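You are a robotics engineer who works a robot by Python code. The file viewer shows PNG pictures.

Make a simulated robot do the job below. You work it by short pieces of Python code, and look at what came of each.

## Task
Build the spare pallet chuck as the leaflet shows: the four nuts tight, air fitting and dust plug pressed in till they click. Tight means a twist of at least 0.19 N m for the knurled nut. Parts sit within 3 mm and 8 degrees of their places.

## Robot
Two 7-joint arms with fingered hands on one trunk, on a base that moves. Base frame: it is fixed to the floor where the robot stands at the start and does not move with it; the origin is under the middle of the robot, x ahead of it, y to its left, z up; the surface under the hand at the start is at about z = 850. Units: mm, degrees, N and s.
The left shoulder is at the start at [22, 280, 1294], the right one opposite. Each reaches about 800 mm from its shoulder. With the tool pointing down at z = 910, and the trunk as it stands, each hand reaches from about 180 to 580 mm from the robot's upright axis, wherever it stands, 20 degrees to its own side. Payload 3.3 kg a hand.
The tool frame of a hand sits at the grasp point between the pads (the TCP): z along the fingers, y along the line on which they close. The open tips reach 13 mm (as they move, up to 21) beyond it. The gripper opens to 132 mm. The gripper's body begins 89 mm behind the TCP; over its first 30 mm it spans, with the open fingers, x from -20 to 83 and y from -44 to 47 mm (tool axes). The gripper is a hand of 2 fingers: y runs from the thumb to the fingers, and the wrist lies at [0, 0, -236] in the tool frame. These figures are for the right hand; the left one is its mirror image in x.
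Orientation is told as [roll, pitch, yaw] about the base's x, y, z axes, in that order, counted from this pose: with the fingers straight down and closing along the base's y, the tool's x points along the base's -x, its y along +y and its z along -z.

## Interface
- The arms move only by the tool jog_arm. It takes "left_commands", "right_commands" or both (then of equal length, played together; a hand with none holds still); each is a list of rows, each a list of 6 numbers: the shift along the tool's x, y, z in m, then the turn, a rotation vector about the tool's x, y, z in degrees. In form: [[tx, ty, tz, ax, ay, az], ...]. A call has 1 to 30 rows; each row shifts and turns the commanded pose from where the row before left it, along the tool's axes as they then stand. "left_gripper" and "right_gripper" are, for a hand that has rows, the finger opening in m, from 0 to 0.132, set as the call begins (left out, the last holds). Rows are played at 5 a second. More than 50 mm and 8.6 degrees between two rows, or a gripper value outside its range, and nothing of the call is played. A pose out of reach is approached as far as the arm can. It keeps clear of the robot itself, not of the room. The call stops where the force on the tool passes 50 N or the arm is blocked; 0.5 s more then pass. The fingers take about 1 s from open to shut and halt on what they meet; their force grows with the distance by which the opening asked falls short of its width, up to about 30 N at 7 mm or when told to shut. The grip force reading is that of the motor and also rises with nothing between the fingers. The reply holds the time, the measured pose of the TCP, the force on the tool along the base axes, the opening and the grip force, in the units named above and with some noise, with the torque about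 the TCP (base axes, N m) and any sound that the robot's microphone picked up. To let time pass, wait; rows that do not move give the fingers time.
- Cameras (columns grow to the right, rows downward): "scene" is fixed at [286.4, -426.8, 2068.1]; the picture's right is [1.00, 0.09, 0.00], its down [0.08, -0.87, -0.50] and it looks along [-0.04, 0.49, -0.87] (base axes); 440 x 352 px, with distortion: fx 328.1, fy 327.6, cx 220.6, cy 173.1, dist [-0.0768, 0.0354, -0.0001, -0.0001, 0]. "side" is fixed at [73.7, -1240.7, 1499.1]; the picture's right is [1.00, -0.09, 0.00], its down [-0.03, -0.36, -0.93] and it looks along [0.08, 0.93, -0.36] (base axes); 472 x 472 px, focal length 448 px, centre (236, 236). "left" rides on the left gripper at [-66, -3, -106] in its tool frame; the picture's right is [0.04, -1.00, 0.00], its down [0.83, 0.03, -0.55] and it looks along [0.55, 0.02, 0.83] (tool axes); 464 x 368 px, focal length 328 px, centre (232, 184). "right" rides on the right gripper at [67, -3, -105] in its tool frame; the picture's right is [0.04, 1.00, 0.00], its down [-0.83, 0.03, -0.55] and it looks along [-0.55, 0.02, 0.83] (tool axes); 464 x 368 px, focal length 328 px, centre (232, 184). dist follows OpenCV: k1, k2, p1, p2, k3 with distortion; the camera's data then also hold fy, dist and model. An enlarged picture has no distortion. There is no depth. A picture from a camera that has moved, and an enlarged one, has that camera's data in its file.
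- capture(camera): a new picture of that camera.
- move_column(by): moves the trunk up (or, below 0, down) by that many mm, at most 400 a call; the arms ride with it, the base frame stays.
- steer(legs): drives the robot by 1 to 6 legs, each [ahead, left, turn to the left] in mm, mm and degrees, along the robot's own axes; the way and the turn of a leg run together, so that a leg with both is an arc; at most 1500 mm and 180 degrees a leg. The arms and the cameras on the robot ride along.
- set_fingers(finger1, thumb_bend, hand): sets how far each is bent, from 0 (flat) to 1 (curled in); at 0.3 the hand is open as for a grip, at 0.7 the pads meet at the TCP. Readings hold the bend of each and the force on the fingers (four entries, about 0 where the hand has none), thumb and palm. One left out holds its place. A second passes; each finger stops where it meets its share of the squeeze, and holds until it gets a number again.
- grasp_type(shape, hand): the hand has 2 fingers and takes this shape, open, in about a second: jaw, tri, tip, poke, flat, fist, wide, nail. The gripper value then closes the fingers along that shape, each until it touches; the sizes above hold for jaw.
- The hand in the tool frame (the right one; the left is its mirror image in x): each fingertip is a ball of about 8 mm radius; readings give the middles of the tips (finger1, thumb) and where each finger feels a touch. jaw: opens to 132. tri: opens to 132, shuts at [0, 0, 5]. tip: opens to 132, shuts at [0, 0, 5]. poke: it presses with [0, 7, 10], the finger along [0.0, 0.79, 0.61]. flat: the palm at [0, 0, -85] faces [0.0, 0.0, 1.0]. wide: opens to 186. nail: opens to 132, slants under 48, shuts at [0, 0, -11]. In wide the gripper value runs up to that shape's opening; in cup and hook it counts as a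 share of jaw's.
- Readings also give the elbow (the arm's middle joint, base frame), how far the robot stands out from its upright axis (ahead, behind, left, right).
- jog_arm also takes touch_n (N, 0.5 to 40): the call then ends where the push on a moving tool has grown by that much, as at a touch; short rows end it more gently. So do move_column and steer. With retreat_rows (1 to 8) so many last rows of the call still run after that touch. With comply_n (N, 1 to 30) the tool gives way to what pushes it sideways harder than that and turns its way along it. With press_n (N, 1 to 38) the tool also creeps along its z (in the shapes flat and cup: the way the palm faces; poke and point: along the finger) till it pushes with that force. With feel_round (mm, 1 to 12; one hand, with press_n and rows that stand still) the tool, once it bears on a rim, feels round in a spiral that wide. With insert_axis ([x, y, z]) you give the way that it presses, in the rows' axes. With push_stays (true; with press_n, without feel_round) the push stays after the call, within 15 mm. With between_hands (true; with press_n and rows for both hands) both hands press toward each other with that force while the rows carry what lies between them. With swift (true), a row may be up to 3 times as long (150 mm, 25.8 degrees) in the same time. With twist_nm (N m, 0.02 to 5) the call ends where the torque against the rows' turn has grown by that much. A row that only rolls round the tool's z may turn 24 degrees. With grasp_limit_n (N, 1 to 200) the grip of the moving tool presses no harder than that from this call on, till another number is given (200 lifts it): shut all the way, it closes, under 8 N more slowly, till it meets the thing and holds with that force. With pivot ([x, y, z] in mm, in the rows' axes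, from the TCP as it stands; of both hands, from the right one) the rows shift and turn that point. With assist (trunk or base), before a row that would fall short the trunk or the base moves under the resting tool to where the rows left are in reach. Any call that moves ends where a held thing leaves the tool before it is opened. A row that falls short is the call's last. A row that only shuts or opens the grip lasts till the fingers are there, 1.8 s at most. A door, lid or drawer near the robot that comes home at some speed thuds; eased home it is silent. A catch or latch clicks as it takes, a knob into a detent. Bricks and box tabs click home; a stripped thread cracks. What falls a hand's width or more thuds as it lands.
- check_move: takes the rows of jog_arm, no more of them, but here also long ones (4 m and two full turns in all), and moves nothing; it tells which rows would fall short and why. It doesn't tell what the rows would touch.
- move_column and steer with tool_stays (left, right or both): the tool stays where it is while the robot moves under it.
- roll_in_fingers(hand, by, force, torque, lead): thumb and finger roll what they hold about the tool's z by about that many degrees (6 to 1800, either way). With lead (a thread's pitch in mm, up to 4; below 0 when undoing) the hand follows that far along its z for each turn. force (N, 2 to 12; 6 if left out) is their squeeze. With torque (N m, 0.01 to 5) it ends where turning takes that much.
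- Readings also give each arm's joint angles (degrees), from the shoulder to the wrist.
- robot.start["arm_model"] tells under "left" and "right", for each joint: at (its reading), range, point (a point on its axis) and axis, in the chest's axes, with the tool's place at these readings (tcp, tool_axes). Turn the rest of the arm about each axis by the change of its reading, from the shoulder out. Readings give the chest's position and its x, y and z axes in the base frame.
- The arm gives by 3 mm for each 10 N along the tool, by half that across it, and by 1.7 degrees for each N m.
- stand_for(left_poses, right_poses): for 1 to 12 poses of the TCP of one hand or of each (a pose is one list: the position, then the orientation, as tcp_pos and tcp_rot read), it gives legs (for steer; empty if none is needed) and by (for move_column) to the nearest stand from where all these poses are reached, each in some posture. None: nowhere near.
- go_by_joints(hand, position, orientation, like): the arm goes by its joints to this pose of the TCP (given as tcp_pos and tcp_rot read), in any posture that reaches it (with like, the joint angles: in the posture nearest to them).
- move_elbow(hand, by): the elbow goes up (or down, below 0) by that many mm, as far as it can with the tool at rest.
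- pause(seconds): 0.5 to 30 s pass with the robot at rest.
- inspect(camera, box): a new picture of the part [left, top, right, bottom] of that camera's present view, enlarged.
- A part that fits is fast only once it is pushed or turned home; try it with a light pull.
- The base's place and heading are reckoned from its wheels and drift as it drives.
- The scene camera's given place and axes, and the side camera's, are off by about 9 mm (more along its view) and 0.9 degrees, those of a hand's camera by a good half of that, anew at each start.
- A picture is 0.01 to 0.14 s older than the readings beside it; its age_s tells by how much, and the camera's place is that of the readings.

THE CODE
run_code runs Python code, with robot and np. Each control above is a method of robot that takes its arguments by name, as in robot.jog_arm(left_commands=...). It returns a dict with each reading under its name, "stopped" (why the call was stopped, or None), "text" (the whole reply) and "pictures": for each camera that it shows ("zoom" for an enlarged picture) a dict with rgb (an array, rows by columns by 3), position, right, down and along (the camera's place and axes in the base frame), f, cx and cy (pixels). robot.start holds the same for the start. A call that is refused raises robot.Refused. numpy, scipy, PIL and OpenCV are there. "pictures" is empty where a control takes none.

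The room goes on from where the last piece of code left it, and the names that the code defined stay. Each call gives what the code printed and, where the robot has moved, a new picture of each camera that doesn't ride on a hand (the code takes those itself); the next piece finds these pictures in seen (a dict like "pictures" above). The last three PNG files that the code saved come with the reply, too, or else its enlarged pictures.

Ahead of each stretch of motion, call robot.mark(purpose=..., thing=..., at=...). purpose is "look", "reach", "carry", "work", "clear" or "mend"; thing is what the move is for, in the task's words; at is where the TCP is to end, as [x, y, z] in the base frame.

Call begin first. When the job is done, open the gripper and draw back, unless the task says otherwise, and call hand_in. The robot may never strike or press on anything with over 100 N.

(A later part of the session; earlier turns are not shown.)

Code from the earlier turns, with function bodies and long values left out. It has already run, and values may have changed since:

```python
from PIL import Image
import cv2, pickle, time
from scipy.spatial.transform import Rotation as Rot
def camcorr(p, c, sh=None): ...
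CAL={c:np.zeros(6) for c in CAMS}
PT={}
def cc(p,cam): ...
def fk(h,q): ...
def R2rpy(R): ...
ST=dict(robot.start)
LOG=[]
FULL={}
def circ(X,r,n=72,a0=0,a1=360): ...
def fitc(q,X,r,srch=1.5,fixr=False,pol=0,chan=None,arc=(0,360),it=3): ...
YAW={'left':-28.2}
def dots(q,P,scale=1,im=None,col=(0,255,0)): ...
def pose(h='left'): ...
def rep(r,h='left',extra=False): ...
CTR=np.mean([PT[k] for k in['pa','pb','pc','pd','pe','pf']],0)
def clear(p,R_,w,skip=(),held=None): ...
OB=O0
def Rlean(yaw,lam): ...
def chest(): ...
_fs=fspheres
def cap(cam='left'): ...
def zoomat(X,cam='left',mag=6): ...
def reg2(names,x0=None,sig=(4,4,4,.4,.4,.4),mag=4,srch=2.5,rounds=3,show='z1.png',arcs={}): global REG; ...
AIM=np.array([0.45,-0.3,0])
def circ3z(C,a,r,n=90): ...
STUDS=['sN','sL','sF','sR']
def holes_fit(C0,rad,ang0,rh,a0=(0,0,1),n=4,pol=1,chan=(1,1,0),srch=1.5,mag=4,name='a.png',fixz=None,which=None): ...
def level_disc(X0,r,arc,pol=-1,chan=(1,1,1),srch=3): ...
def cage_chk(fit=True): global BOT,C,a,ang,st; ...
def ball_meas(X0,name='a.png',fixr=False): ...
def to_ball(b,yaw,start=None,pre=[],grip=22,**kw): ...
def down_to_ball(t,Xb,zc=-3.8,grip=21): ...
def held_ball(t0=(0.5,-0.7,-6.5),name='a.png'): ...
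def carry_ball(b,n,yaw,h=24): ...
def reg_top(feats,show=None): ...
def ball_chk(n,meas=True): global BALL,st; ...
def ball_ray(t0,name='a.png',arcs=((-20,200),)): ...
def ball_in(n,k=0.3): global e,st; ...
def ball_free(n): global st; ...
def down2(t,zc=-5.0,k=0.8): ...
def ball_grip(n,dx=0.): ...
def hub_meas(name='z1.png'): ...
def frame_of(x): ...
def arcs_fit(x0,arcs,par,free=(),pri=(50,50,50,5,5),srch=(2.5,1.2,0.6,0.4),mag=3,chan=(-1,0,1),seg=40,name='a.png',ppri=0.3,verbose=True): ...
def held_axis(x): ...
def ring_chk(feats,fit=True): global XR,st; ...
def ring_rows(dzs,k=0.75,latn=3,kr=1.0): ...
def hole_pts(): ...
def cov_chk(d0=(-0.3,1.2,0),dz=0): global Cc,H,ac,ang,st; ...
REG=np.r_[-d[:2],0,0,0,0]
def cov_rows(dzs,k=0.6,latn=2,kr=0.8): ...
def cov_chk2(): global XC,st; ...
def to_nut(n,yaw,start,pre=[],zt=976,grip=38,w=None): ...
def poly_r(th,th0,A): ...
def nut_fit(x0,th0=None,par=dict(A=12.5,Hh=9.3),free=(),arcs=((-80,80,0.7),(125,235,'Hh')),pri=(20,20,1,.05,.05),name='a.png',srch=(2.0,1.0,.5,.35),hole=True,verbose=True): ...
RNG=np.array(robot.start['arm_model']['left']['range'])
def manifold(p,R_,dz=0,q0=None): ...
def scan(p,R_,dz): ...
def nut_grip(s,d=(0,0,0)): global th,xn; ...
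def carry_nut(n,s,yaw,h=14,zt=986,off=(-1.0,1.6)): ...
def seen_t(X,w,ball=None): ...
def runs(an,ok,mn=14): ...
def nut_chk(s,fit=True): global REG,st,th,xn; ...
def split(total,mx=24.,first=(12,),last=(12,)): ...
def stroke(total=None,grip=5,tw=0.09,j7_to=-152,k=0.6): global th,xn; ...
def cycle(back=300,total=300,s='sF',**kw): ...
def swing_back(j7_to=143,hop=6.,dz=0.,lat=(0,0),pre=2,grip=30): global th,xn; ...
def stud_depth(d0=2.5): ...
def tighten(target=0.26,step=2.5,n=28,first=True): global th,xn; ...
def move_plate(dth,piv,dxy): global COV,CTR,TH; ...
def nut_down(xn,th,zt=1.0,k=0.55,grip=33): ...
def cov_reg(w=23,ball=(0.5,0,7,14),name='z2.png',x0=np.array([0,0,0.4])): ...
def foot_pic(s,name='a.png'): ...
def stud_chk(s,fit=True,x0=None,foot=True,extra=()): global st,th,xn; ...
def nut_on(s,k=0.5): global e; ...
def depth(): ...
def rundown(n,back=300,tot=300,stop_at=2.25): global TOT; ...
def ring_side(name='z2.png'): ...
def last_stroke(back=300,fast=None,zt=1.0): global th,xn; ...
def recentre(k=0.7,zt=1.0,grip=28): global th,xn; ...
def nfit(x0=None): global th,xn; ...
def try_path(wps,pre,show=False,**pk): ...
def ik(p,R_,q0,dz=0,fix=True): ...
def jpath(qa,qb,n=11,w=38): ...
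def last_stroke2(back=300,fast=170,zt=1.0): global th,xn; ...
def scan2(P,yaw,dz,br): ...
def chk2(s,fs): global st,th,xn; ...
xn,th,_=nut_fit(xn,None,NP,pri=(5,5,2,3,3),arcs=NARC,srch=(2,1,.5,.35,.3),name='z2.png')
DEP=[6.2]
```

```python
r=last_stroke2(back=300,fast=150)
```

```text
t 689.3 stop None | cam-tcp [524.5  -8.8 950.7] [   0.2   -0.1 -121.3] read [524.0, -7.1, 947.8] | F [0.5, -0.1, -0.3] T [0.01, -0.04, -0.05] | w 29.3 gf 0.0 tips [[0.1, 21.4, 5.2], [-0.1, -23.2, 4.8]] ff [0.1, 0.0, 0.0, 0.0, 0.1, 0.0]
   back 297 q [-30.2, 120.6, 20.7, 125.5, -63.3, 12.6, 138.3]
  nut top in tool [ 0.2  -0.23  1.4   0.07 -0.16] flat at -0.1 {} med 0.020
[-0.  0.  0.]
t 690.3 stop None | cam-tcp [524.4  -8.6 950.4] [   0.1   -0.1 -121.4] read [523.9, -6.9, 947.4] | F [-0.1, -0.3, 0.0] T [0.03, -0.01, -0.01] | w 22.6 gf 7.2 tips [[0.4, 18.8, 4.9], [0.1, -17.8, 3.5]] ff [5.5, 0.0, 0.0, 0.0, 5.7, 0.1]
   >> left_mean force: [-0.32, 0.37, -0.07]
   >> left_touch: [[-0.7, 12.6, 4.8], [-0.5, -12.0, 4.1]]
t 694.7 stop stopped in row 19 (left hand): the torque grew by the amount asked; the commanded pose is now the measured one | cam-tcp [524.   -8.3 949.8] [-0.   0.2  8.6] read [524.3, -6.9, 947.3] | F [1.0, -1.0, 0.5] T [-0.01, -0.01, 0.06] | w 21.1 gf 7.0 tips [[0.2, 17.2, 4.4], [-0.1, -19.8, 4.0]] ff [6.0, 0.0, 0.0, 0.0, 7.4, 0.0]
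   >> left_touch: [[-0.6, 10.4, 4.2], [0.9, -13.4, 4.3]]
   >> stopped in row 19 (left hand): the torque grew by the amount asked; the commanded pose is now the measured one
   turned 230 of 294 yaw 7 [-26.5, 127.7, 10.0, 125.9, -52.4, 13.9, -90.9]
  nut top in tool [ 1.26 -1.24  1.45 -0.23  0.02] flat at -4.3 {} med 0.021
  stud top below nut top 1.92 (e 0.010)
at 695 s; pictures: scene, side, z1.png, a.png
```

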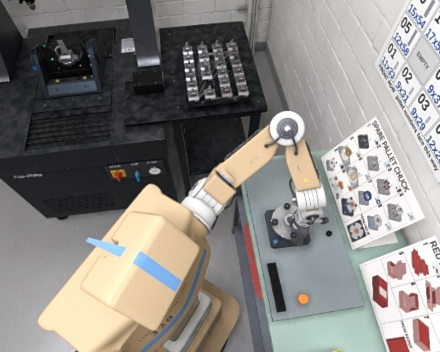

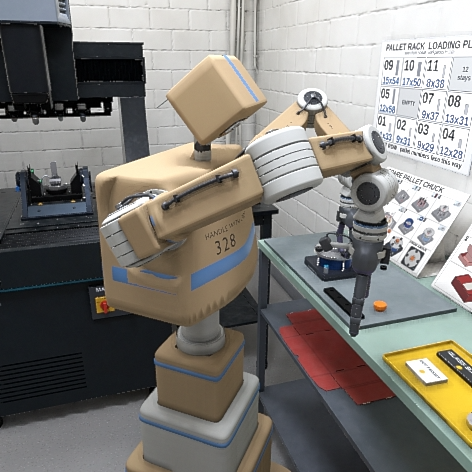

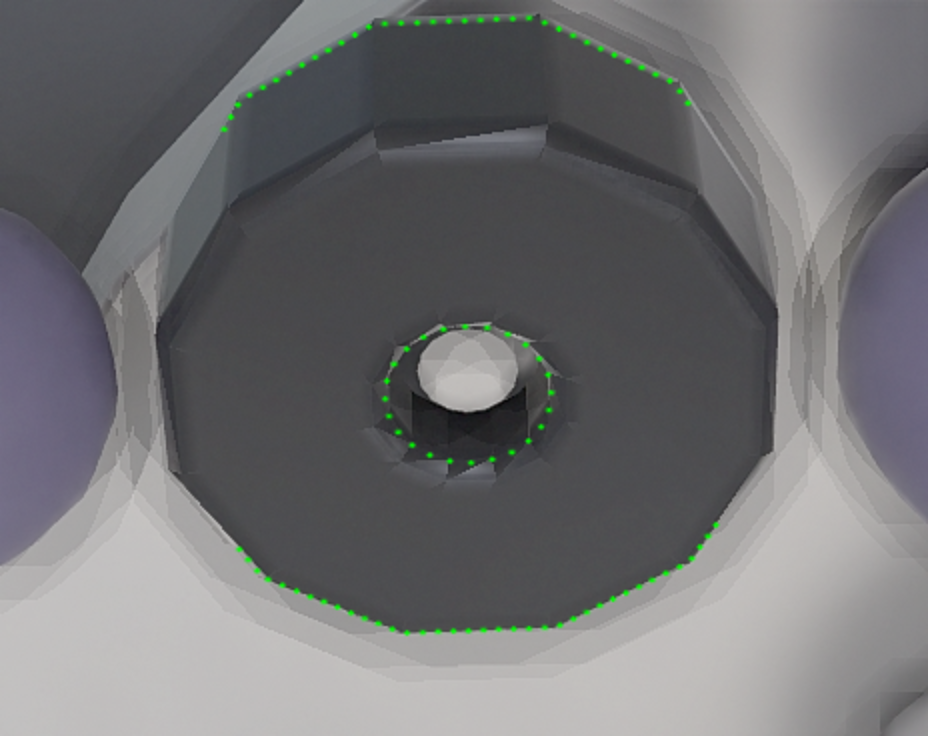

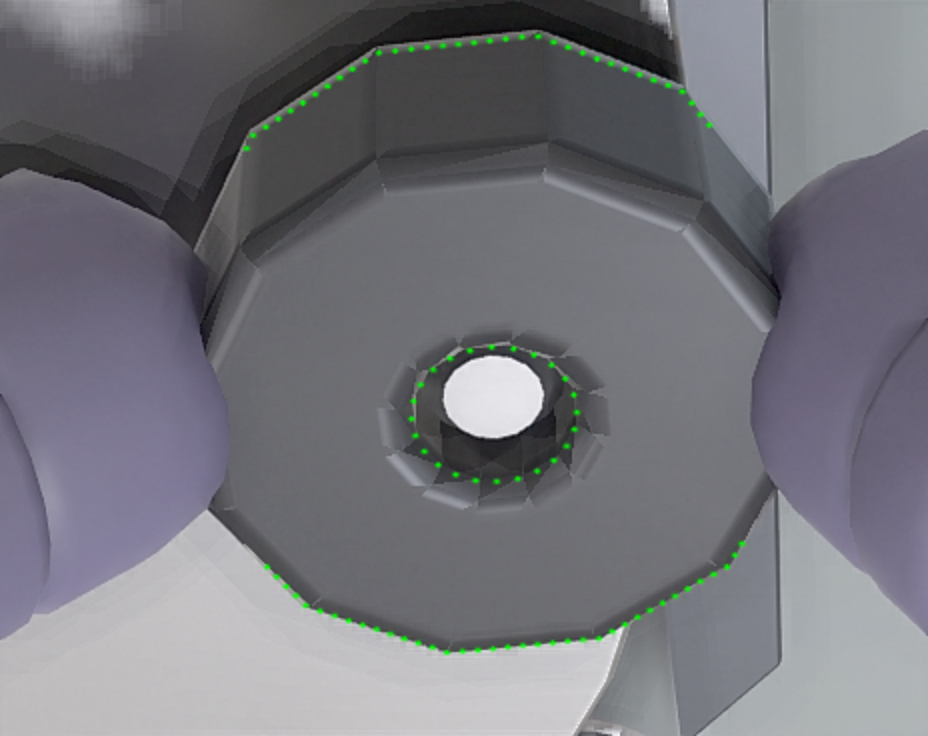

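```python
r=tighten(0.27,step=2.5,n=14,first=True);print(stud_depth(2),ST['left_joint angles'])
```

```text
t 695.3 stop None | cam-tcp [524.2  -8.6 949.6] [-0.   0.2  8.6] read [524.0, -8.4, 946.3] | F [2.3, -2.3, -0.5] T [0.0, -0.02, 0.13] | w 20.4 gf 18.2 tips [[-0.6, 17.1, 3.8], [-0.3, -18.8, 4.6]] ff [15.0, 0.1, 0.0, 0.1, 17.3, 0.0]
   >> left_mean force: [1.64, -1.49, 0.38]
   >> left_touch: [[-0.9, 11.7, 3.7], [1.9, -11.9, 3.8]]
t 699.7 stop None | cam-tcp [528.8 -10.5 949.9] [  0.1  -0.5 -26.5] read [527.1, -8.9, 946.8] | F [8.5, -5.2, 0.7] T [0.02, -0.06, 0.15] | w 19.1 gf 18.1 tips [[-0.5, 16.0, 4.3], [-0.3, -17.1, 4.8]] ff [14.0, 0.0, 0.0, 0.0, 18.9, 0.0]
   >> left_touch: [[0.5, 10.7, 4.5], [2.2, -11.2, 4.9]]
  nut top in tool [ 5.02  1.43  4.87  0.51 -0.06] flat at 10.4 {} med 0.078
   T0 0.13 hand turned 35.2 nut turned 49.9 T [0.02, -0.06, 0.15]
  stud top below nut top 1.44 (e 0.245)
1.442224907456526 [-26.2, 129.4, 8.2, 126.1, -49.8, 13.5, -125.2]
at 700 s; pictures: scene, side, a.png
```

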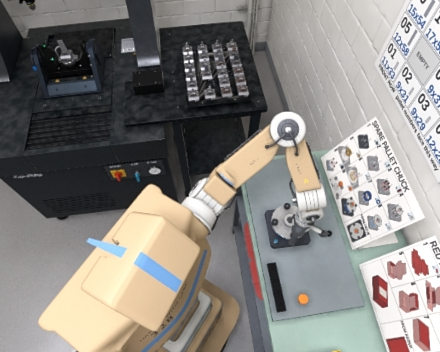

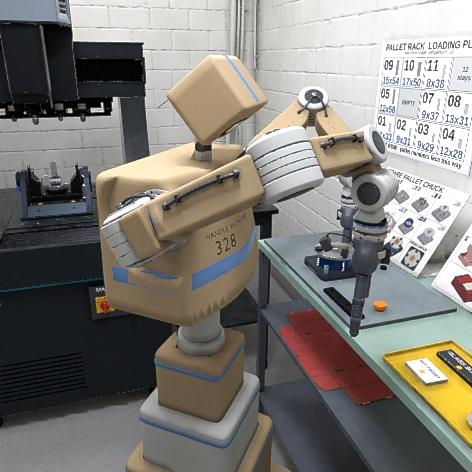

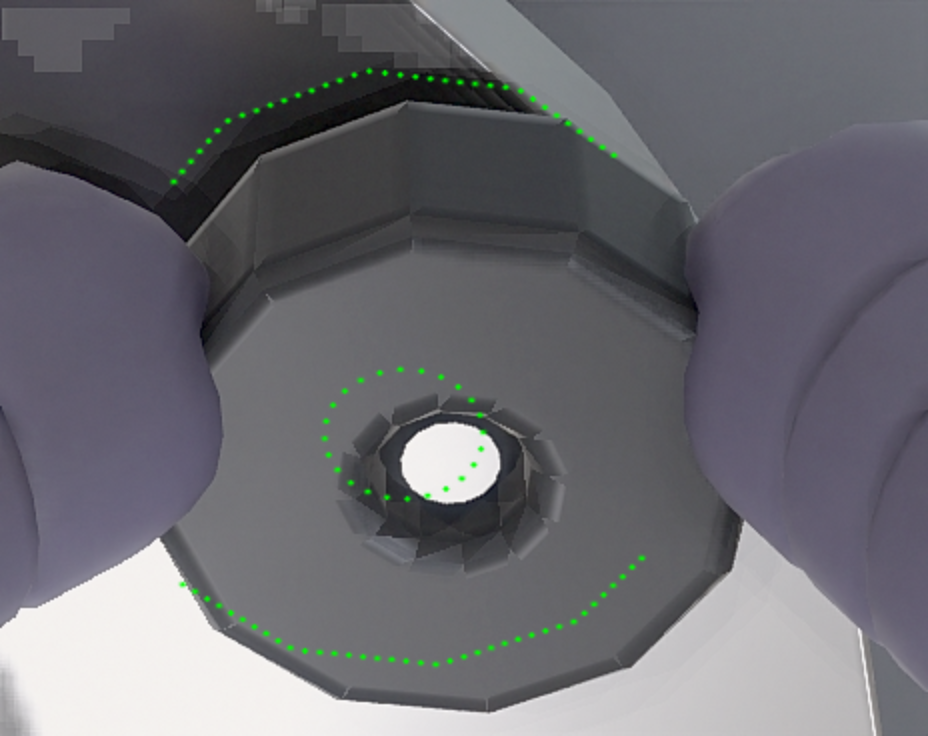

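```python
nfit(np.r_[4.8,-0.3,1.8]);print(stud_depth(2))
back=(-th)%30
if back<8: back+=30
rows=[[0.]*6]*2+[[0,0,0,0,0,-float(back/2)]]*2+[[0.]*6]
r=rep(robot.jog_arm(left_commands=rows,left_gripper=0.028));YAW['left']+=back;print(back,YAW,r['left_joint angles'])
nfit(np.r_[1.0,-0.5,1.4]);print(stud_depth(2))
```

```text
nut top in tool [ 4.77 -0.46  1.23  0.51 -0.06] flat at 9.3 {} med 0.019
  stud top below nut top 1.92 (e 0.010)
1.9160060158087375
t 702.7 stop None | cam-tcp [526.6  -8.4 950.3] [-0.2  0.2 -5.8] read [524.0, -7.3, 947.5] | F [0.5, 0.1, 0.0] T [-0.02, -0.02, -0.05] | w 28.2 gf 0.2 tips [[0.1, 22.5, 4.4], [0.4, -21.7, 5.7]] ff [0.0, 0.0, 0.0, 0.0, 0.0, 0.0]
20.695882521778195 {'left': np.float64(-7.456363249638791)} [-26.4, 128.6, 9.1, 125.7, -51.3, 14.3, -105.2]
  nut top in tool [ 1.55 -1.33  1.84 -0.25  0.19] flat at -0.4 {} med 0.017
  stud top below nut top 2.12 (e 0.009)
2.122315565474676
at 703 s; pictures: scene, side, a.png
```

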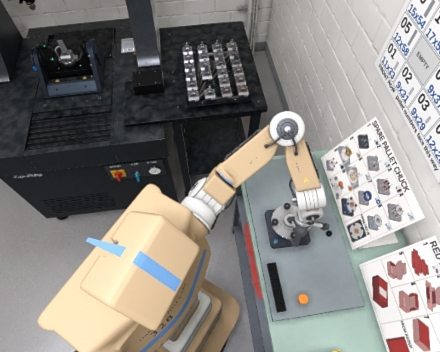

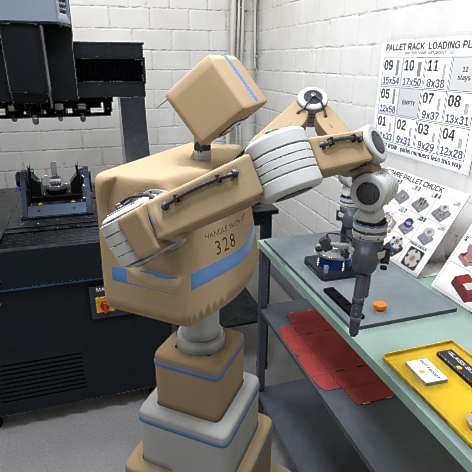

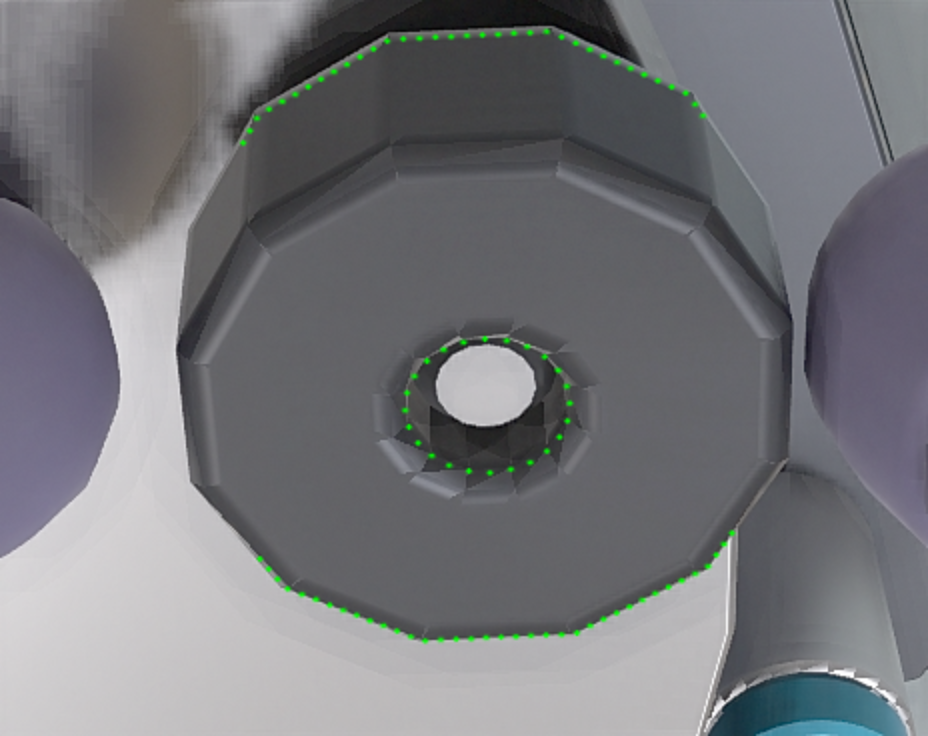

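```python
d_=(xn[:3]-[AIM[0],AIM[1],1.0])*[0.7,0.65,0.6]
r=rep(robot.jog_arm(left_commands=[[float(v/1000) for v in d_]+[0,0,0],[0.]*6,[0.]*6],left_gripper=0.0,grasp_limit_n=18));nfit(np.r_[AIM[:2],1.0])
if abs(xn[0]-AIM[0])<1.0:
    r=tighten(0.27,step=2.5,n=8,first=False);print(stud_depth(2))
```

```text
t 703.8 stop None | cam-tcp [524.7  -9.8 947.8] [-0.1  0.2 -5.9] read [524.2, -7.2, 947.0] | F [0.5, -0.9, -0.6] T [0.02, -0.02, 0.1] | w 20.0 gf 18.0 tips [[-0.4, 17.0, 3.9], [-0.1, -17.4, 3.8]] ff [15.0, 0.1, 0.0, 0.1, 15.9, 0.0]
   >> left_mean force: [0.82, -0.3, 0.14]
   >> left_touch: [[-1.4, 11.9, 4.0], [1.1, -10.5, 3.8]]
  nut top in tool [ 0.24  0.07  0.96 -0.16  0.1 ] flat at -0.6 {} med 0.017
t 705.2 stop stopped in row 4 (left hand): the torque grew by the amount asked; the commanded pose is now the measured one | cam-tcp [522.7 -10.  947.8] [ -0.3   0.2 -12.5] read [524.3, -6.9, 947.0] | F [1.9, -2.4, 0.5] T [0.02, 0.0, 0.25] | w 20.4 gf 18.3 tips [[-0.4, 17.0, 3.9], [-0.1, -17.4, 3.8]] ff [16.8, 0.0, 0.0, 0.0, 18.8, 0.1]
   >> left_touch: [[-1.3, 11.3, 3.7], [0.3, -12.1, 3.8]]
   >> stopped in row 4 (left hand): the torque grew by the amount asked; the commanded pose is now the measured one
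  nut top in tool [ 0.35 -0.16  0.91 -0.24  0.25] flat at -5.9 {} med 0.023
   T0 0.1 hand turned 6.6 nut turned 1.3 T [0.02, 0.0, 0.25]
  stud top below nut top 1.91 (e 0.008)
1.9135619683069347
at 705 s; pictures: scene, side, a.png
```

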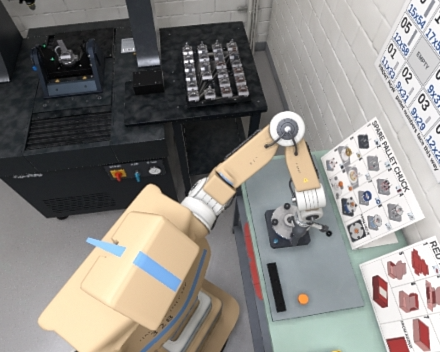

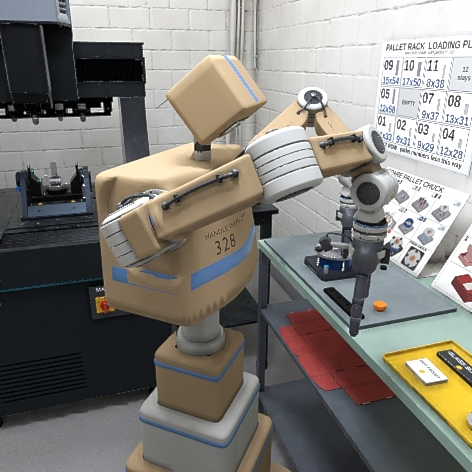

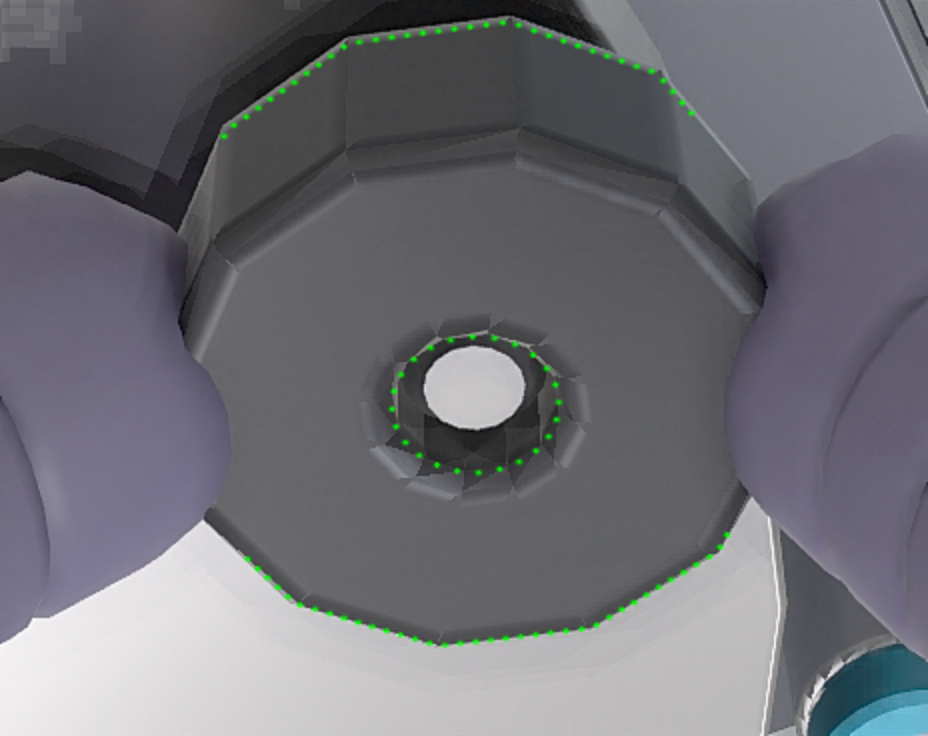

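```python
OB['on_sR']=(PT['sR'][:2].copy(),12.5,948.3)
qn=np.array(ST['left_joint angles']);print(qn,ST['chest position'],YAW)
def jpath2(qa,qb,dz,n=11,w=50):
    c,C=chest();c=c+[0,0,dz]
    for u in np.linspace(0,1,n):
        o=fk('left',qa+(qb-qa)*u);P=c+C@o[0];Rr=C@o[1];print('  %.1f'%u,P.round(0),'tilt %.0f'%np.degrees(np.arccos(-Rr[2,2])),'yaw %.0f'%R2rpy(Rr)[2],'wrist',(P-236*Rr[:,2]).round(0))
for zt in (960,1000):
  for j1 in (98,115):
    qb,e_,m_=ik(np.r_[PT['plug'][:2],zt],Rlean(0,0),[j1,27,-118,95,-65,7,-100],dz=85);print(zt,qb.round(0),round(e_,2),round(m_));jpath2(qn,qb,85)
print(robot.stand_for(left_poses=[[564.6,-217.5,880,0,0,0],[514,47,955,0,0,0]])['text'])
```

```text
[ -26.3  128.7    8.7  126.   -50.7   14.  -111.7] [78.9, -255.4, 1216.5] {'left': np.float64(-14.056325773772823)}
960 [  98.   29. -111.   89.  -72.    6.  -93.] 0.0 12
  0.0 [ 520.   -7. 1035.] tilt 0 yaw -13 wrist [ 519.   -6. 1271.]
  0.1 [ 535.   29. 1030.] tilt 6 yaw 3 wrist [ 526.   50. 1265.]
  0.2 [ 534.   43. 1009.] tilt 11 yaw 15 wrist [ 525.   88. 1240.]
  0.3 [526.  29. 978.] tilt 17 yaw 22 wrist [ 525.  100. 1203.]
  0.4 [516.  -9. 947.] tilt 24 yaw 25 wrist [ 529.   84. 1163.]
  0.5 [505. -63. 925.] tilt 28 yaw 24 wrist [ 537.   45. 1132.]
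  0.6 [ 495. -119.  913.] tilt 31 yaw 19 wrist [ 546.  -10. 1116.]
  0.7 [ 489. -168.  911.] tilt 30 yaw 14 wrist [ 553.  -70. 1116.]
  0.8 [ 494. -200.  915.] tilt 24 yaw 8 wrist [ 558. -128. 1131.]
  0.9 [ 518. -216.  929.] tilt 14 yaw 3 wrist [ 561. -178. 1158.]
  1.0 [ 565. -218.  960.] tilt 0 yaw -0 wrist [ 565. -218. 1196.]
960 [ 115.   18. -146.   94.  -41.   19.  -79.] 0.0 1
  0.0 [ 520.   -7. 1035.] tilt 0 yaw -13 wrist [ 519.   -6. 1271.]
  0.1 [ 524.   21. 1024.] tilt 8 yaw 5 wrist [ 522.   55. 1257.]
  0.2 [515.  15. 996.] tilt 18 yaw 17 wrist [ 517.   89. 1220.]
  0.3 [500. -24. 965.] tilt 28 yaw 23 wrist [ 514.   87. 1173.]
  0.4 [480. -87. 942.] tilt 38 yaw 22 wrist [ 515.   52. 1129.]
  0.5 [ 456. -157.  930.] tilt 44 yaw 17 wrist [ 518.   -5. 1100.]
  0.6 [ 431. -216.  927.] tilt 46 yaw 10 wrist [ 520.  -70. 1090.]
  0.7 [ 416. -251.  923.] tilt 43 yaw 4 wrist [ 521. -130. 1096.]
  0.8 [ 426. -260.  917.] tilt 33 yaw 1 wrist [ 525. -176. 1114.]
  0.9 [ 476. -246.  922.] tilt 19 yaw -0 wrist [ 540. -204. 1145.]
  1.0 [ 565. -218.  960.] tilt 0 yaw -0 wrist [ 565. -218. 1196.]
1000 [  98.   31. -101.   89.  -83.    6.  -94.] 0.0 1
  0.0 [ 520.   -7. 1035.] tilt 0 yaw -13 wrist [ 519.   -6. 1271.]
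  0.1 [ 537.   30. 1034.] tilt 5 yaw 2 wrist [ 526.   49. 1269.]
  0.2 [ 538.   45. 1017.] tilt 10 yaw 14 wrist [ 527.   85. 1249.]
  0.3 [533.  34. 989.] tilt 16 yaw 21 wrist [ 528.   99. 1216.]
  0.4 [525.  -1. 962.] tilt 22 yaw 24 wrist [ 534.   86. 1181.]
  0.5 [517. -51. 943.] tilt 26 yaw 23 wrist [ 544.   50. 1154.]
  0.6 [ 510. -106.  934.] tilt 29 yaw 19 wrist [ 555.   -2. 1141.]
  0.7 [ 506. -155.  936.] tilt 28 yaw 14 wrist [ 564.  -62. 1145.]
  0.8 [ 510. -191.  946.] tilt 23 yaw 8 wrist [ 568. -121. 1164.]
  0.9 [ 529. -211.  965.] tilt 13 yaw 3 wrist [ 568. -174. 1195.]
  1.0 [ 565. -218. 1000.] tilt 0 yaw -0 wrist [ 565. -218. 1236.]
1000 [ 115.   24. -132.   95.  -57.   19.  -85.] 0.0 15
  0.0 [ 520.   -7. 1035.] tilt 0 yaw -13 wrist [ 519.   -6. 1271.]
  0.1 [ 527.   24. 1029.] tilt 7 yaw 4 wrist [ 523.   53. 1264.]
  0.2 [ 521.   24. 1007.] tilt 16 yaw 15 wrist [ 520.   88. 1235.]
  0.3 [510.  -7. 980.] tilt 25 yaw 21 wrist [ 520.   91. 1194.]
  0.4 [496. -62. 958.] tilt 33 yaw 22 wrist [ 524.   63. 1155.]
  0.5 [ 480. -127.  947.] tilt 39 yaw 18 wrist [ 531.   13. 1130.]
  0.6 [ 463. -185.  945.] tilt 41 yaw 11 wrist [ 538.  -49. 1122.]
  0.7 [ 452. -225.  947.] tilt 39 yaw 5 wrist [ 543. -109. 1132.]
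  0.8 [ 460. -242.  950.] tilt 30 yaw 1 wrist [ 546. -160. 1154.]
  0.9 [ 497. -238.  962.] tilt 17 yaw -0 wrist [ 553. -197. 1188.]
  1.0 [ 565. -218. 1000.] tilt 0 yaw -0 wrist [ 565. -218. 1236.]
legs: []
by: 0.0
at 705 s; pictures: scene, side
```

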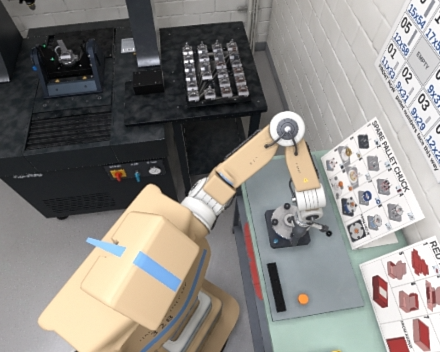

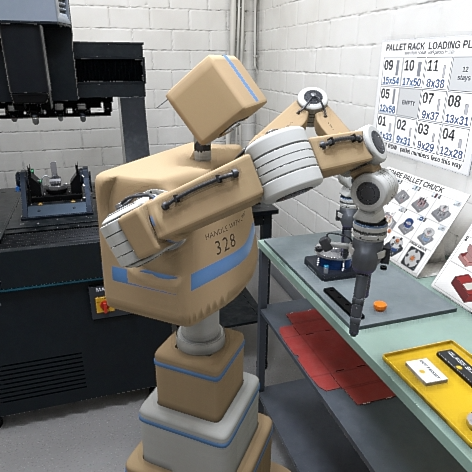

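```python
def bestA(P,sh,dz=0,yaw=0):
    out=[]
    for j1 in np.arange(-60,31,10.):
        for j2,j3 in ((105,20),(130,0),(125,-30)):
            q_,e_,m_=ik(P-np.r_[sh,0],Rlean(yaw,0),[j1,j2,j3,110,-50,10,yaw-110],dz);q_[6]=0;m_=np.minimum(q_-RNG[:,0],RNG[:,1]-q_).min()
            if e_<0.5 and abs(q_[0]-j1)<1: out.append((m_,q_))
    if not out: return None
    b=max(out,key=lambda o:o[0]);return round(b[0]),b[1][:6].round(0).astype(int).tolist()
for sh in ((0,-120),(0,-160),(20,-180),(30,-220)):
    print(sh,'plug',bestA(np.r_[PT['plug'][:2],880],sh),'hub',bestA(np.r_[CTR[:2],955],sh),'hub hi',bestA(np.r_[CTR[:2],990],sh))
cap('side');cap('scene')
Image.fromarray(cv2.resize(np.asarray(FULL['scene']['rgb']),None,fx=2.4,fy=2.4,interpolation=cv2.INTER_CUBIC)).save('a.png')
z=zoomat(np.r_[PT['plug'][:2],875],'side',6);Image.fromarray(cv2.resize(np.asarray(z['rgb']),None,fx=2,fy=2)).save('z1.png')
print([l for l in LOG if 'robot x' in l][0].split('robot x')[1][:120])
```

```text
(0, -120) plug (6, [-60, 139, 34, 107, -50, 10]) hub (25, [10, 122, -37, 113, -53, 19]) hub hi (18, [10, 129, -36, 114, -53, 26])
(0, -160) plug (6, [-60, 129, 37, 109, -56, 8]) hub (23, [20, 119, -44, 106, -61, 20]) hub hi (20, [20, 122, -40, 106, -64, 25])
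(20, -180) plug (15, [-50, 132, 19, 116, -45, 7]) hub (23, [20, 124, -53, 108, -52, 22]) hub hi (19, [20, 128, -49, 108, -55, 27])
(30, -220) plug (16, [-50, 117, 28, 117, -59, 3]) hub (25, [30, 122, -60, 101, -59, 22]) hub hi (20, [30, 125, -55, 100, -64, 26])
, y, heading: [77.9, -254.2, -28.1]
stands out: [502.0, 295.0, 454.0, 342.0]
chest position: [84.6, -257.3, 1292.6]
ches
at 705 s; pictures: a.png, z1.png
```

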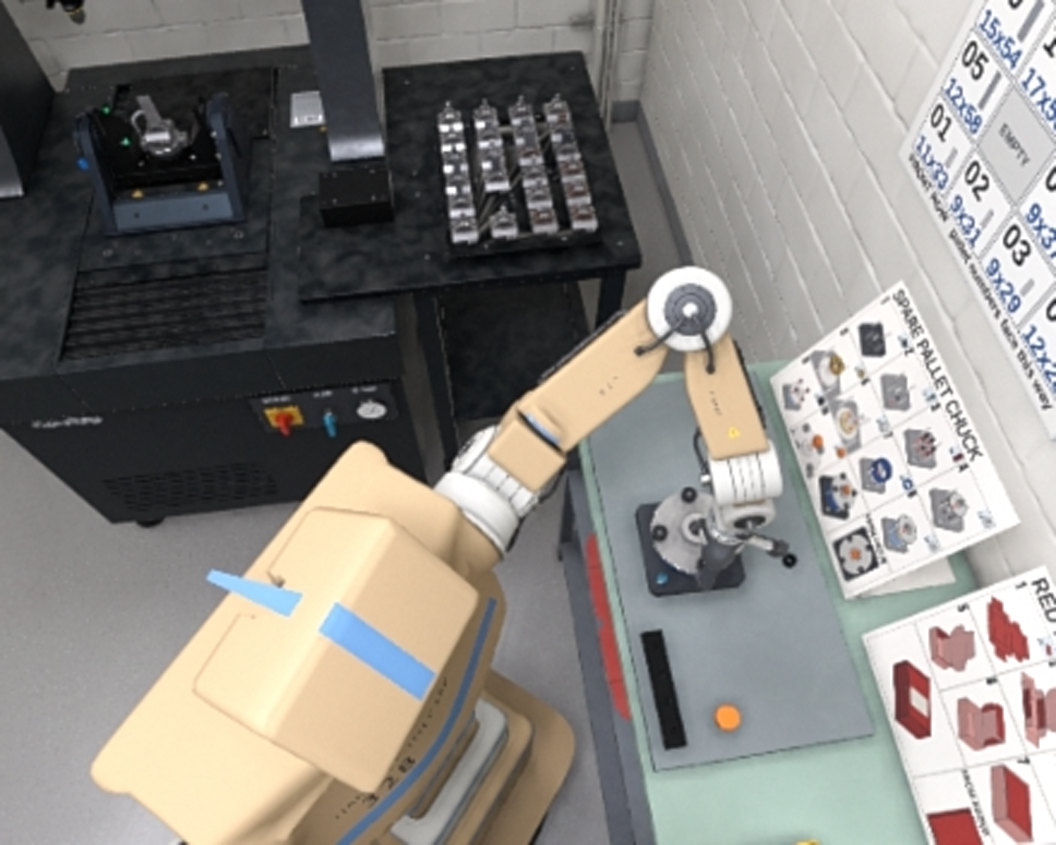

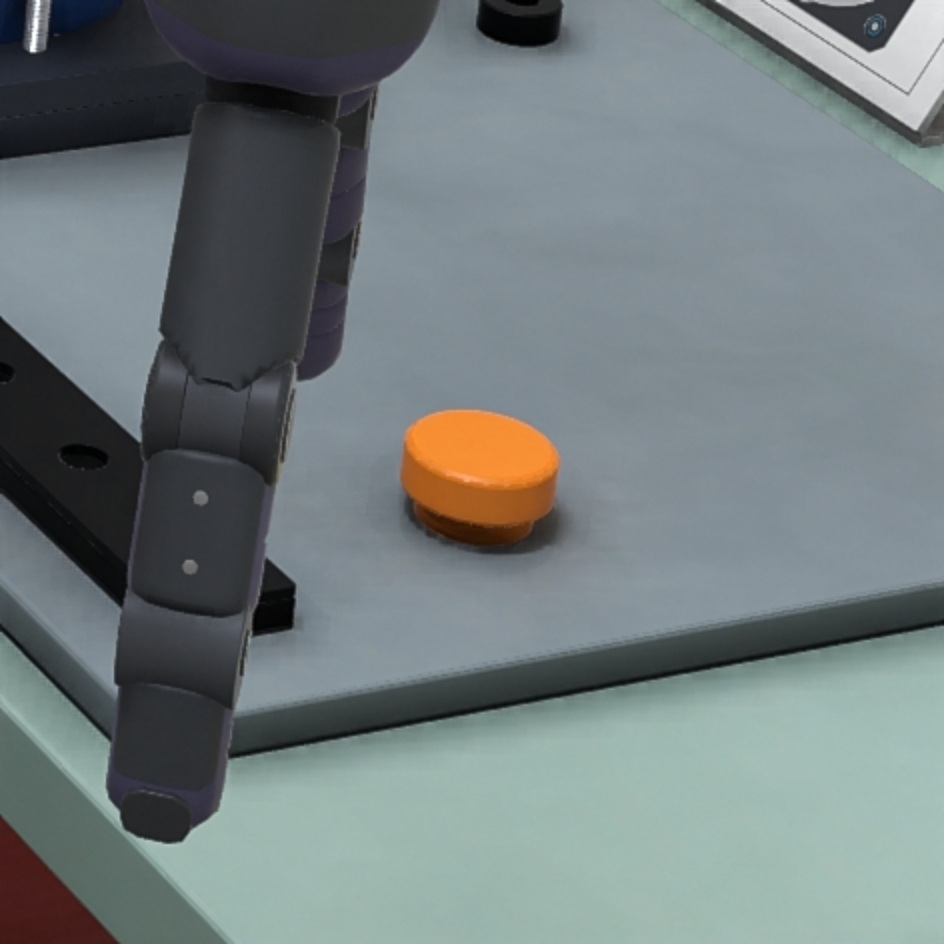

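```python
p,R_=pose();y0=YAW['left']=R2rpy(R_)[2];yaw=30;E=np.r_[p[:2]+[10,-12],990]
w=[(np.r_[p[:2],966],y0+8),(E,yaw)]
t,rows=try_path(w,[[0.]*6]*2,blend=10,v=25);print(len(rows),t)
P,Rr=pose();cl=[]
for i,r_ in enumerate(rows):
    P=P+Rr@np.array(r_[:3])*1000;Rr=Rr@Rot.from_rotvec(np.radians(r_[3:])).as_matrix();cl.append((P.round(0).tolist(),clear(P,Rr,28,('on_sR','sR','cov') if i<4 else (),None)))
print(cl)
assert 'every row is in reach' in t
robot.mark(purpose='clear',thing='knurled nut',at=[float(v) for v in E])
r=rep(robot.jog_arm(left_commands=rows,left_gripper=0.028));YAW['left']=yaw;print(r['left_joint angles'],r['stands out'])
```

```text
11 every row is in reach
left fingertips at the last pose, as now bent (base frame): [[525.0, -5.0, 985.0], [542.0, -34.0, 985.0]]
[([523.0, -10.0, 948.0], (2.1, 'covh')), ([523.0, -10.0, 948.0], (2.1, 'covh')), ([523.0, -10.0, 953.0], (4.0, 'covh')), ([523.0, -11.0, 965.0], (9.8, 'covh')), ([525.0, -13.0, 971.0], (11.1, 'on_sR')), ([527.0, -15.0, 976.0], (15.2, 'on_sR')), ([529.0, -17.0, 981.0], (19.6, 'on_sR')), ([531.0, -20.0, 985.0], (24.2, 'on_sR')), ([532.0, -21.0, 989.0], (27.8, 'on_sR')), ([533.0, -22.0, 990.0], (29.0, 'on_sR')), ([533.0, -22.0, 990.0], (29.0, 'on_sR'))]
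t 707.9 stop None | cam-tcp [532.6 -21.4 991.8] [ 0.   0.1 29.7] read [532.6, -20.3, 989.7] | F [-0.2, -0.3, 0.3] T [-0.03, -0.05, 0.01] | w 26.5 gf 0.1 tips [[0.2, 21.7, 5.5], [0.1, -22.1, 5.0]] ff [0.0, 0.0, 0.0, 0.0, 0.1, 0.0]
[-22.1, 131.2, 13.6, 124.0, -55.6, 22.1, -68.6] [443.0, 303.0, 573.0, 339.0]
at 708 s; pictures: scene, side
```

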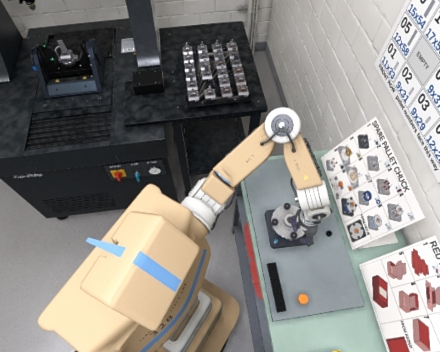

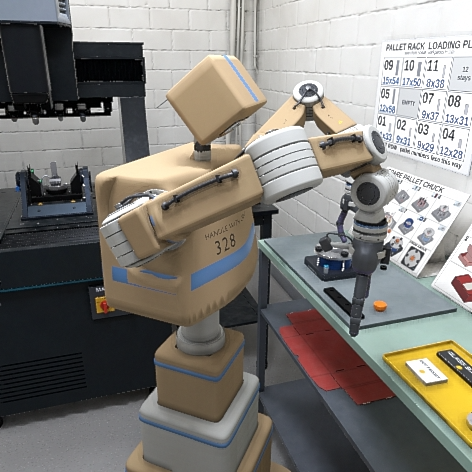

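```python
cap('left');p,R_=pose()
fs=[k for k in STUDS+['t_fit'] if seen_t(R_.T@(PT[k]-p),27)];print(fs)
st=reg2(fs,x0=np.zeros(6),sig=(4,4,1.5,.08,.08,1),srch=1.5,show='z1.png')
q=camcorr(FULL['left'],CAL['left'],REG)
P=np.vstack([circ(PT[s],2,12) for s in STUDS]+[circ(np.r_[CTR[:2],948.3],23.3,60),circ(np.r_[CTR[:2],948.3],14.3,60),circ(np.r_[CTR[:2],934.3],67.7,120)])
Image.fromarray(cv2.resize(dots(q,P),None,fx=2,fy=2)).save('a.png')
z=zoomat(np.r_[CTR[:2],948.3],'left',3);q=camcorr(z,CAL['left'],REG)
Image.fromarray(cv2.resize(dots(q,P),None,fx=2,fy=2)).save('z2.png')
```

```text
['sN', 'sR']
  reg ['sN', 'sR'] [ 1.04 -0.73 -0.6  -0.   -0.01 -0.09] rms 0.17
at 708 s; pictures: z1.png, a.png, z2.png
```

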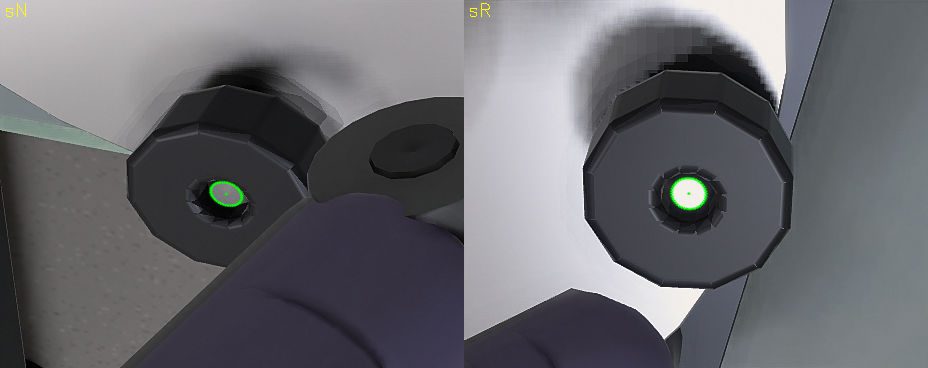

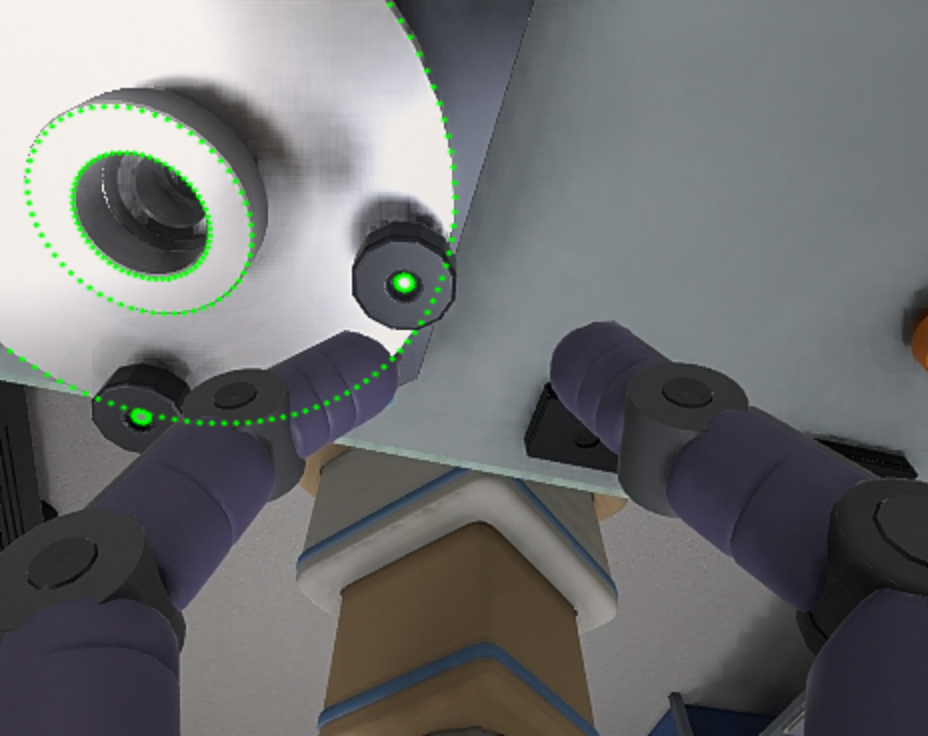

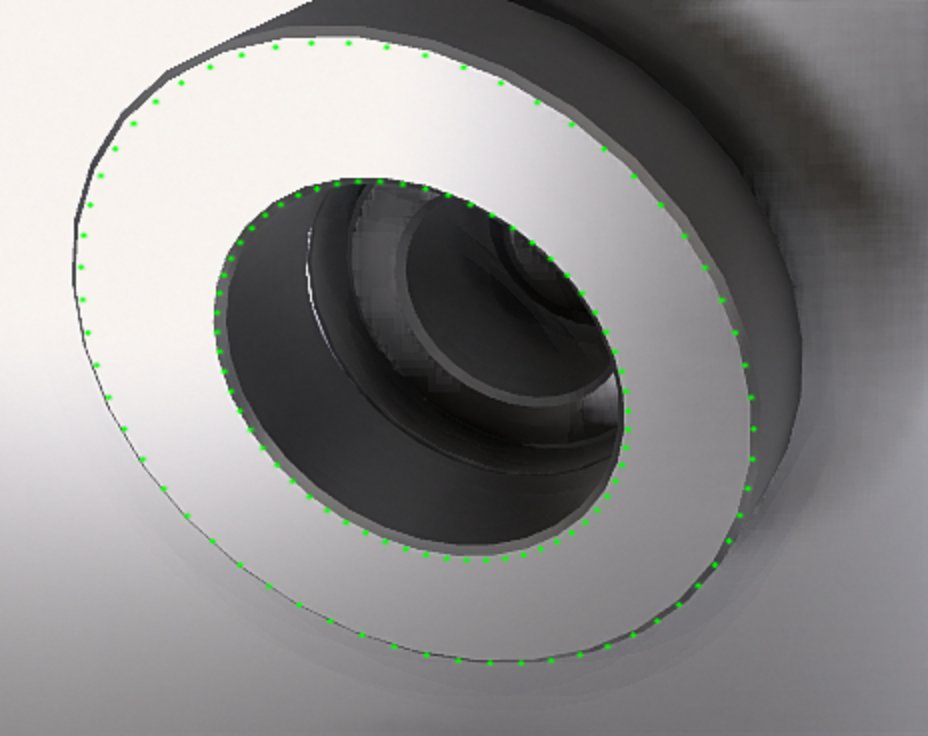

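```python
BORE,rb,e_=fitc(q,np.r_[CTR[:2],948.3],14.3,srch=0.8,pol=1,chan=(1,1,1));print(BORE,rb,e_,BORE[:2]-CTR[:2])
hd=np.radians(ST['robot x, y, heading'][2]);dxy=np.array([25.,-190.])
leg=[float(dxy@[np.cos(hd),np.sin(hd)]),float(dxy@[-np.sin(hd),np.cos(hd)]),0.];print(leg)
robot.mark(purpose='reach',thing='dust plug',at=[float(PT['plug'][0]),float(PT['plug'][1]),884.])
r=rep(robot.steer(legs=[leg]));print(r['robot x, y, heading'],r['left_joint angles'],r['right_tcp_pos'])
q=cc(FULL['left'],'left');Image.fromarray(cv2.resize(dots(q,circ(PT['plug'],17,40)),None,fx=2,fy=2)).save('a.png')
```

```text
[514.51773017  47.57008296 948.3       ] 14.234932433820253 0.01965210251066583 [0.20082049 0.31960766]
[108.80885248964613, -157.75181019527614, 0.0]
t 709.9 stop None | cam-tcp [ 553.3 -209.1  991.9] [ 0.1  0.  29.7] read [553.0, -208.5, 989.5] | F [0.3, -0.5, -0.5] T [0.03, 0.03, 0.01] | w 26.5 gf 0.1 tips [[0.2, 21.7, 5.5], [0.1, -22.1, 5.0]] ff [0.0, 0.1, 0.0, 0.1, 0.1, 0.1]
[94.5, -441.2, -27.1] [-22.2, 131.3, 13.7, 124.0, -55.5, 22.1, -68.7] [403.0, -710.3, 1053.1]
at 710 s; pictures: scene, side, a.png
```

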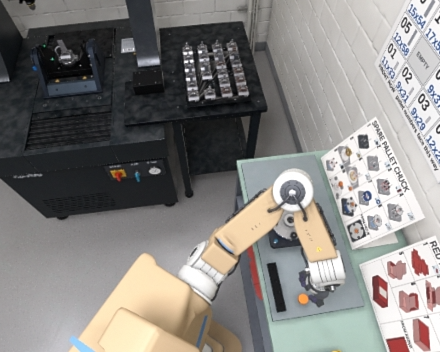

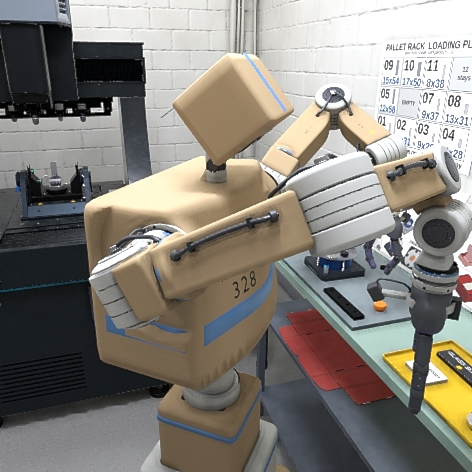

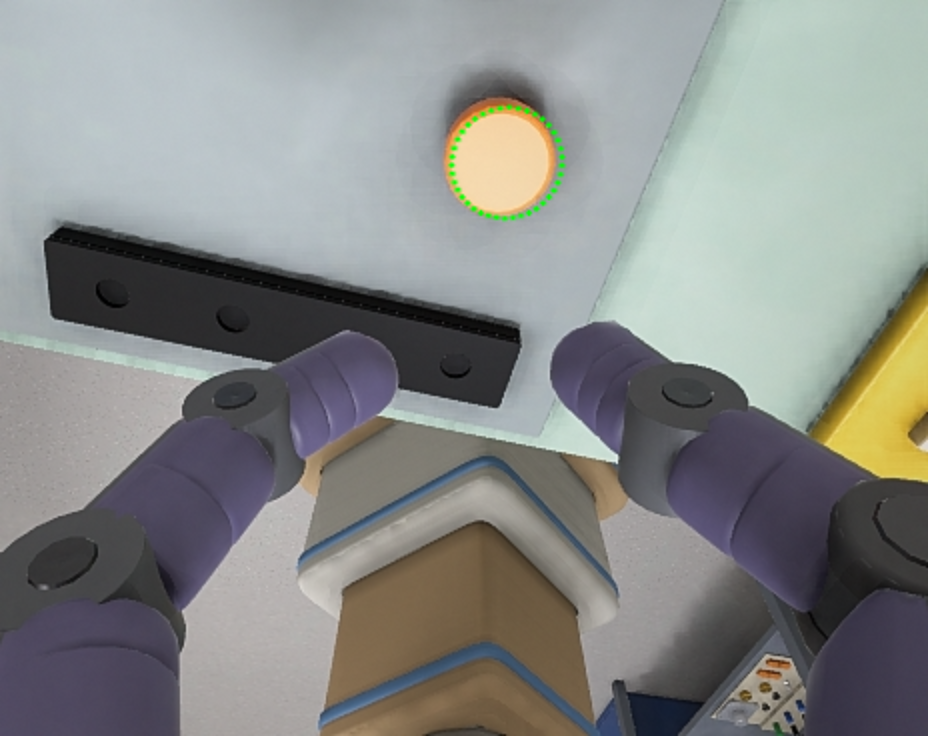

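```python
z=zoomat(PT['plug']-[0,0,3],'left',6);q=cc(z,'left')
X1,r1,e1=fitc(q,PT['plug']+[-1,1.5,-1],17,srch=2.5,pol=-1,chan=(1,0,-1),arc=(30+100,30+260),it=5);print(X1,r1,e1)
X2,r2,e2=fitc(q,np.r_[X1[:2],873],r1,srch=2.0,pol=-1,chan=(1,0,-1),arc=(30-70,30+70),it=5);print(X2,r2,e2)
X3,r3,e3=fitc(q,np.r_[X1[:2],882.9],15.5,srch=1.2,pol=-1,chan=(0,0,1),it=5);print(X3,r3,e3)
Image.fromarray(cv2.resize(dots(q,np.vstack([circ(X1,r1,50),circ(X2,r2,50),circ(X3,r3,50)])),None,fx=2,fy=2)).save('a.png')
cap('side');z=zoomat(np.r_[PT['plug'][:2],875],'side',12);Image.fromarray(cv2.resize(np.asarray(z['rgb']),None,fx=2,fy=2)).save('z1.png');print(z['f'],z['position'],z['along'])
```

```text
[ 563.98539582 -215.38584931  881.9174484 ] 17.010558142775178 0.031231002089869748
[ 564.22798086 -215.21924555  873.        ] 16.992438949756924 0.026830073475551254
[ 563.84784991 -215.51889949  882.9       ] 14.956796713531757 0.030426357695448675
5288.0 [   73.7 -1240.7  1499.1] [ 0.0803  0.9306 -0.3572]
at 710 s; pictures: a.png, z1.png
```

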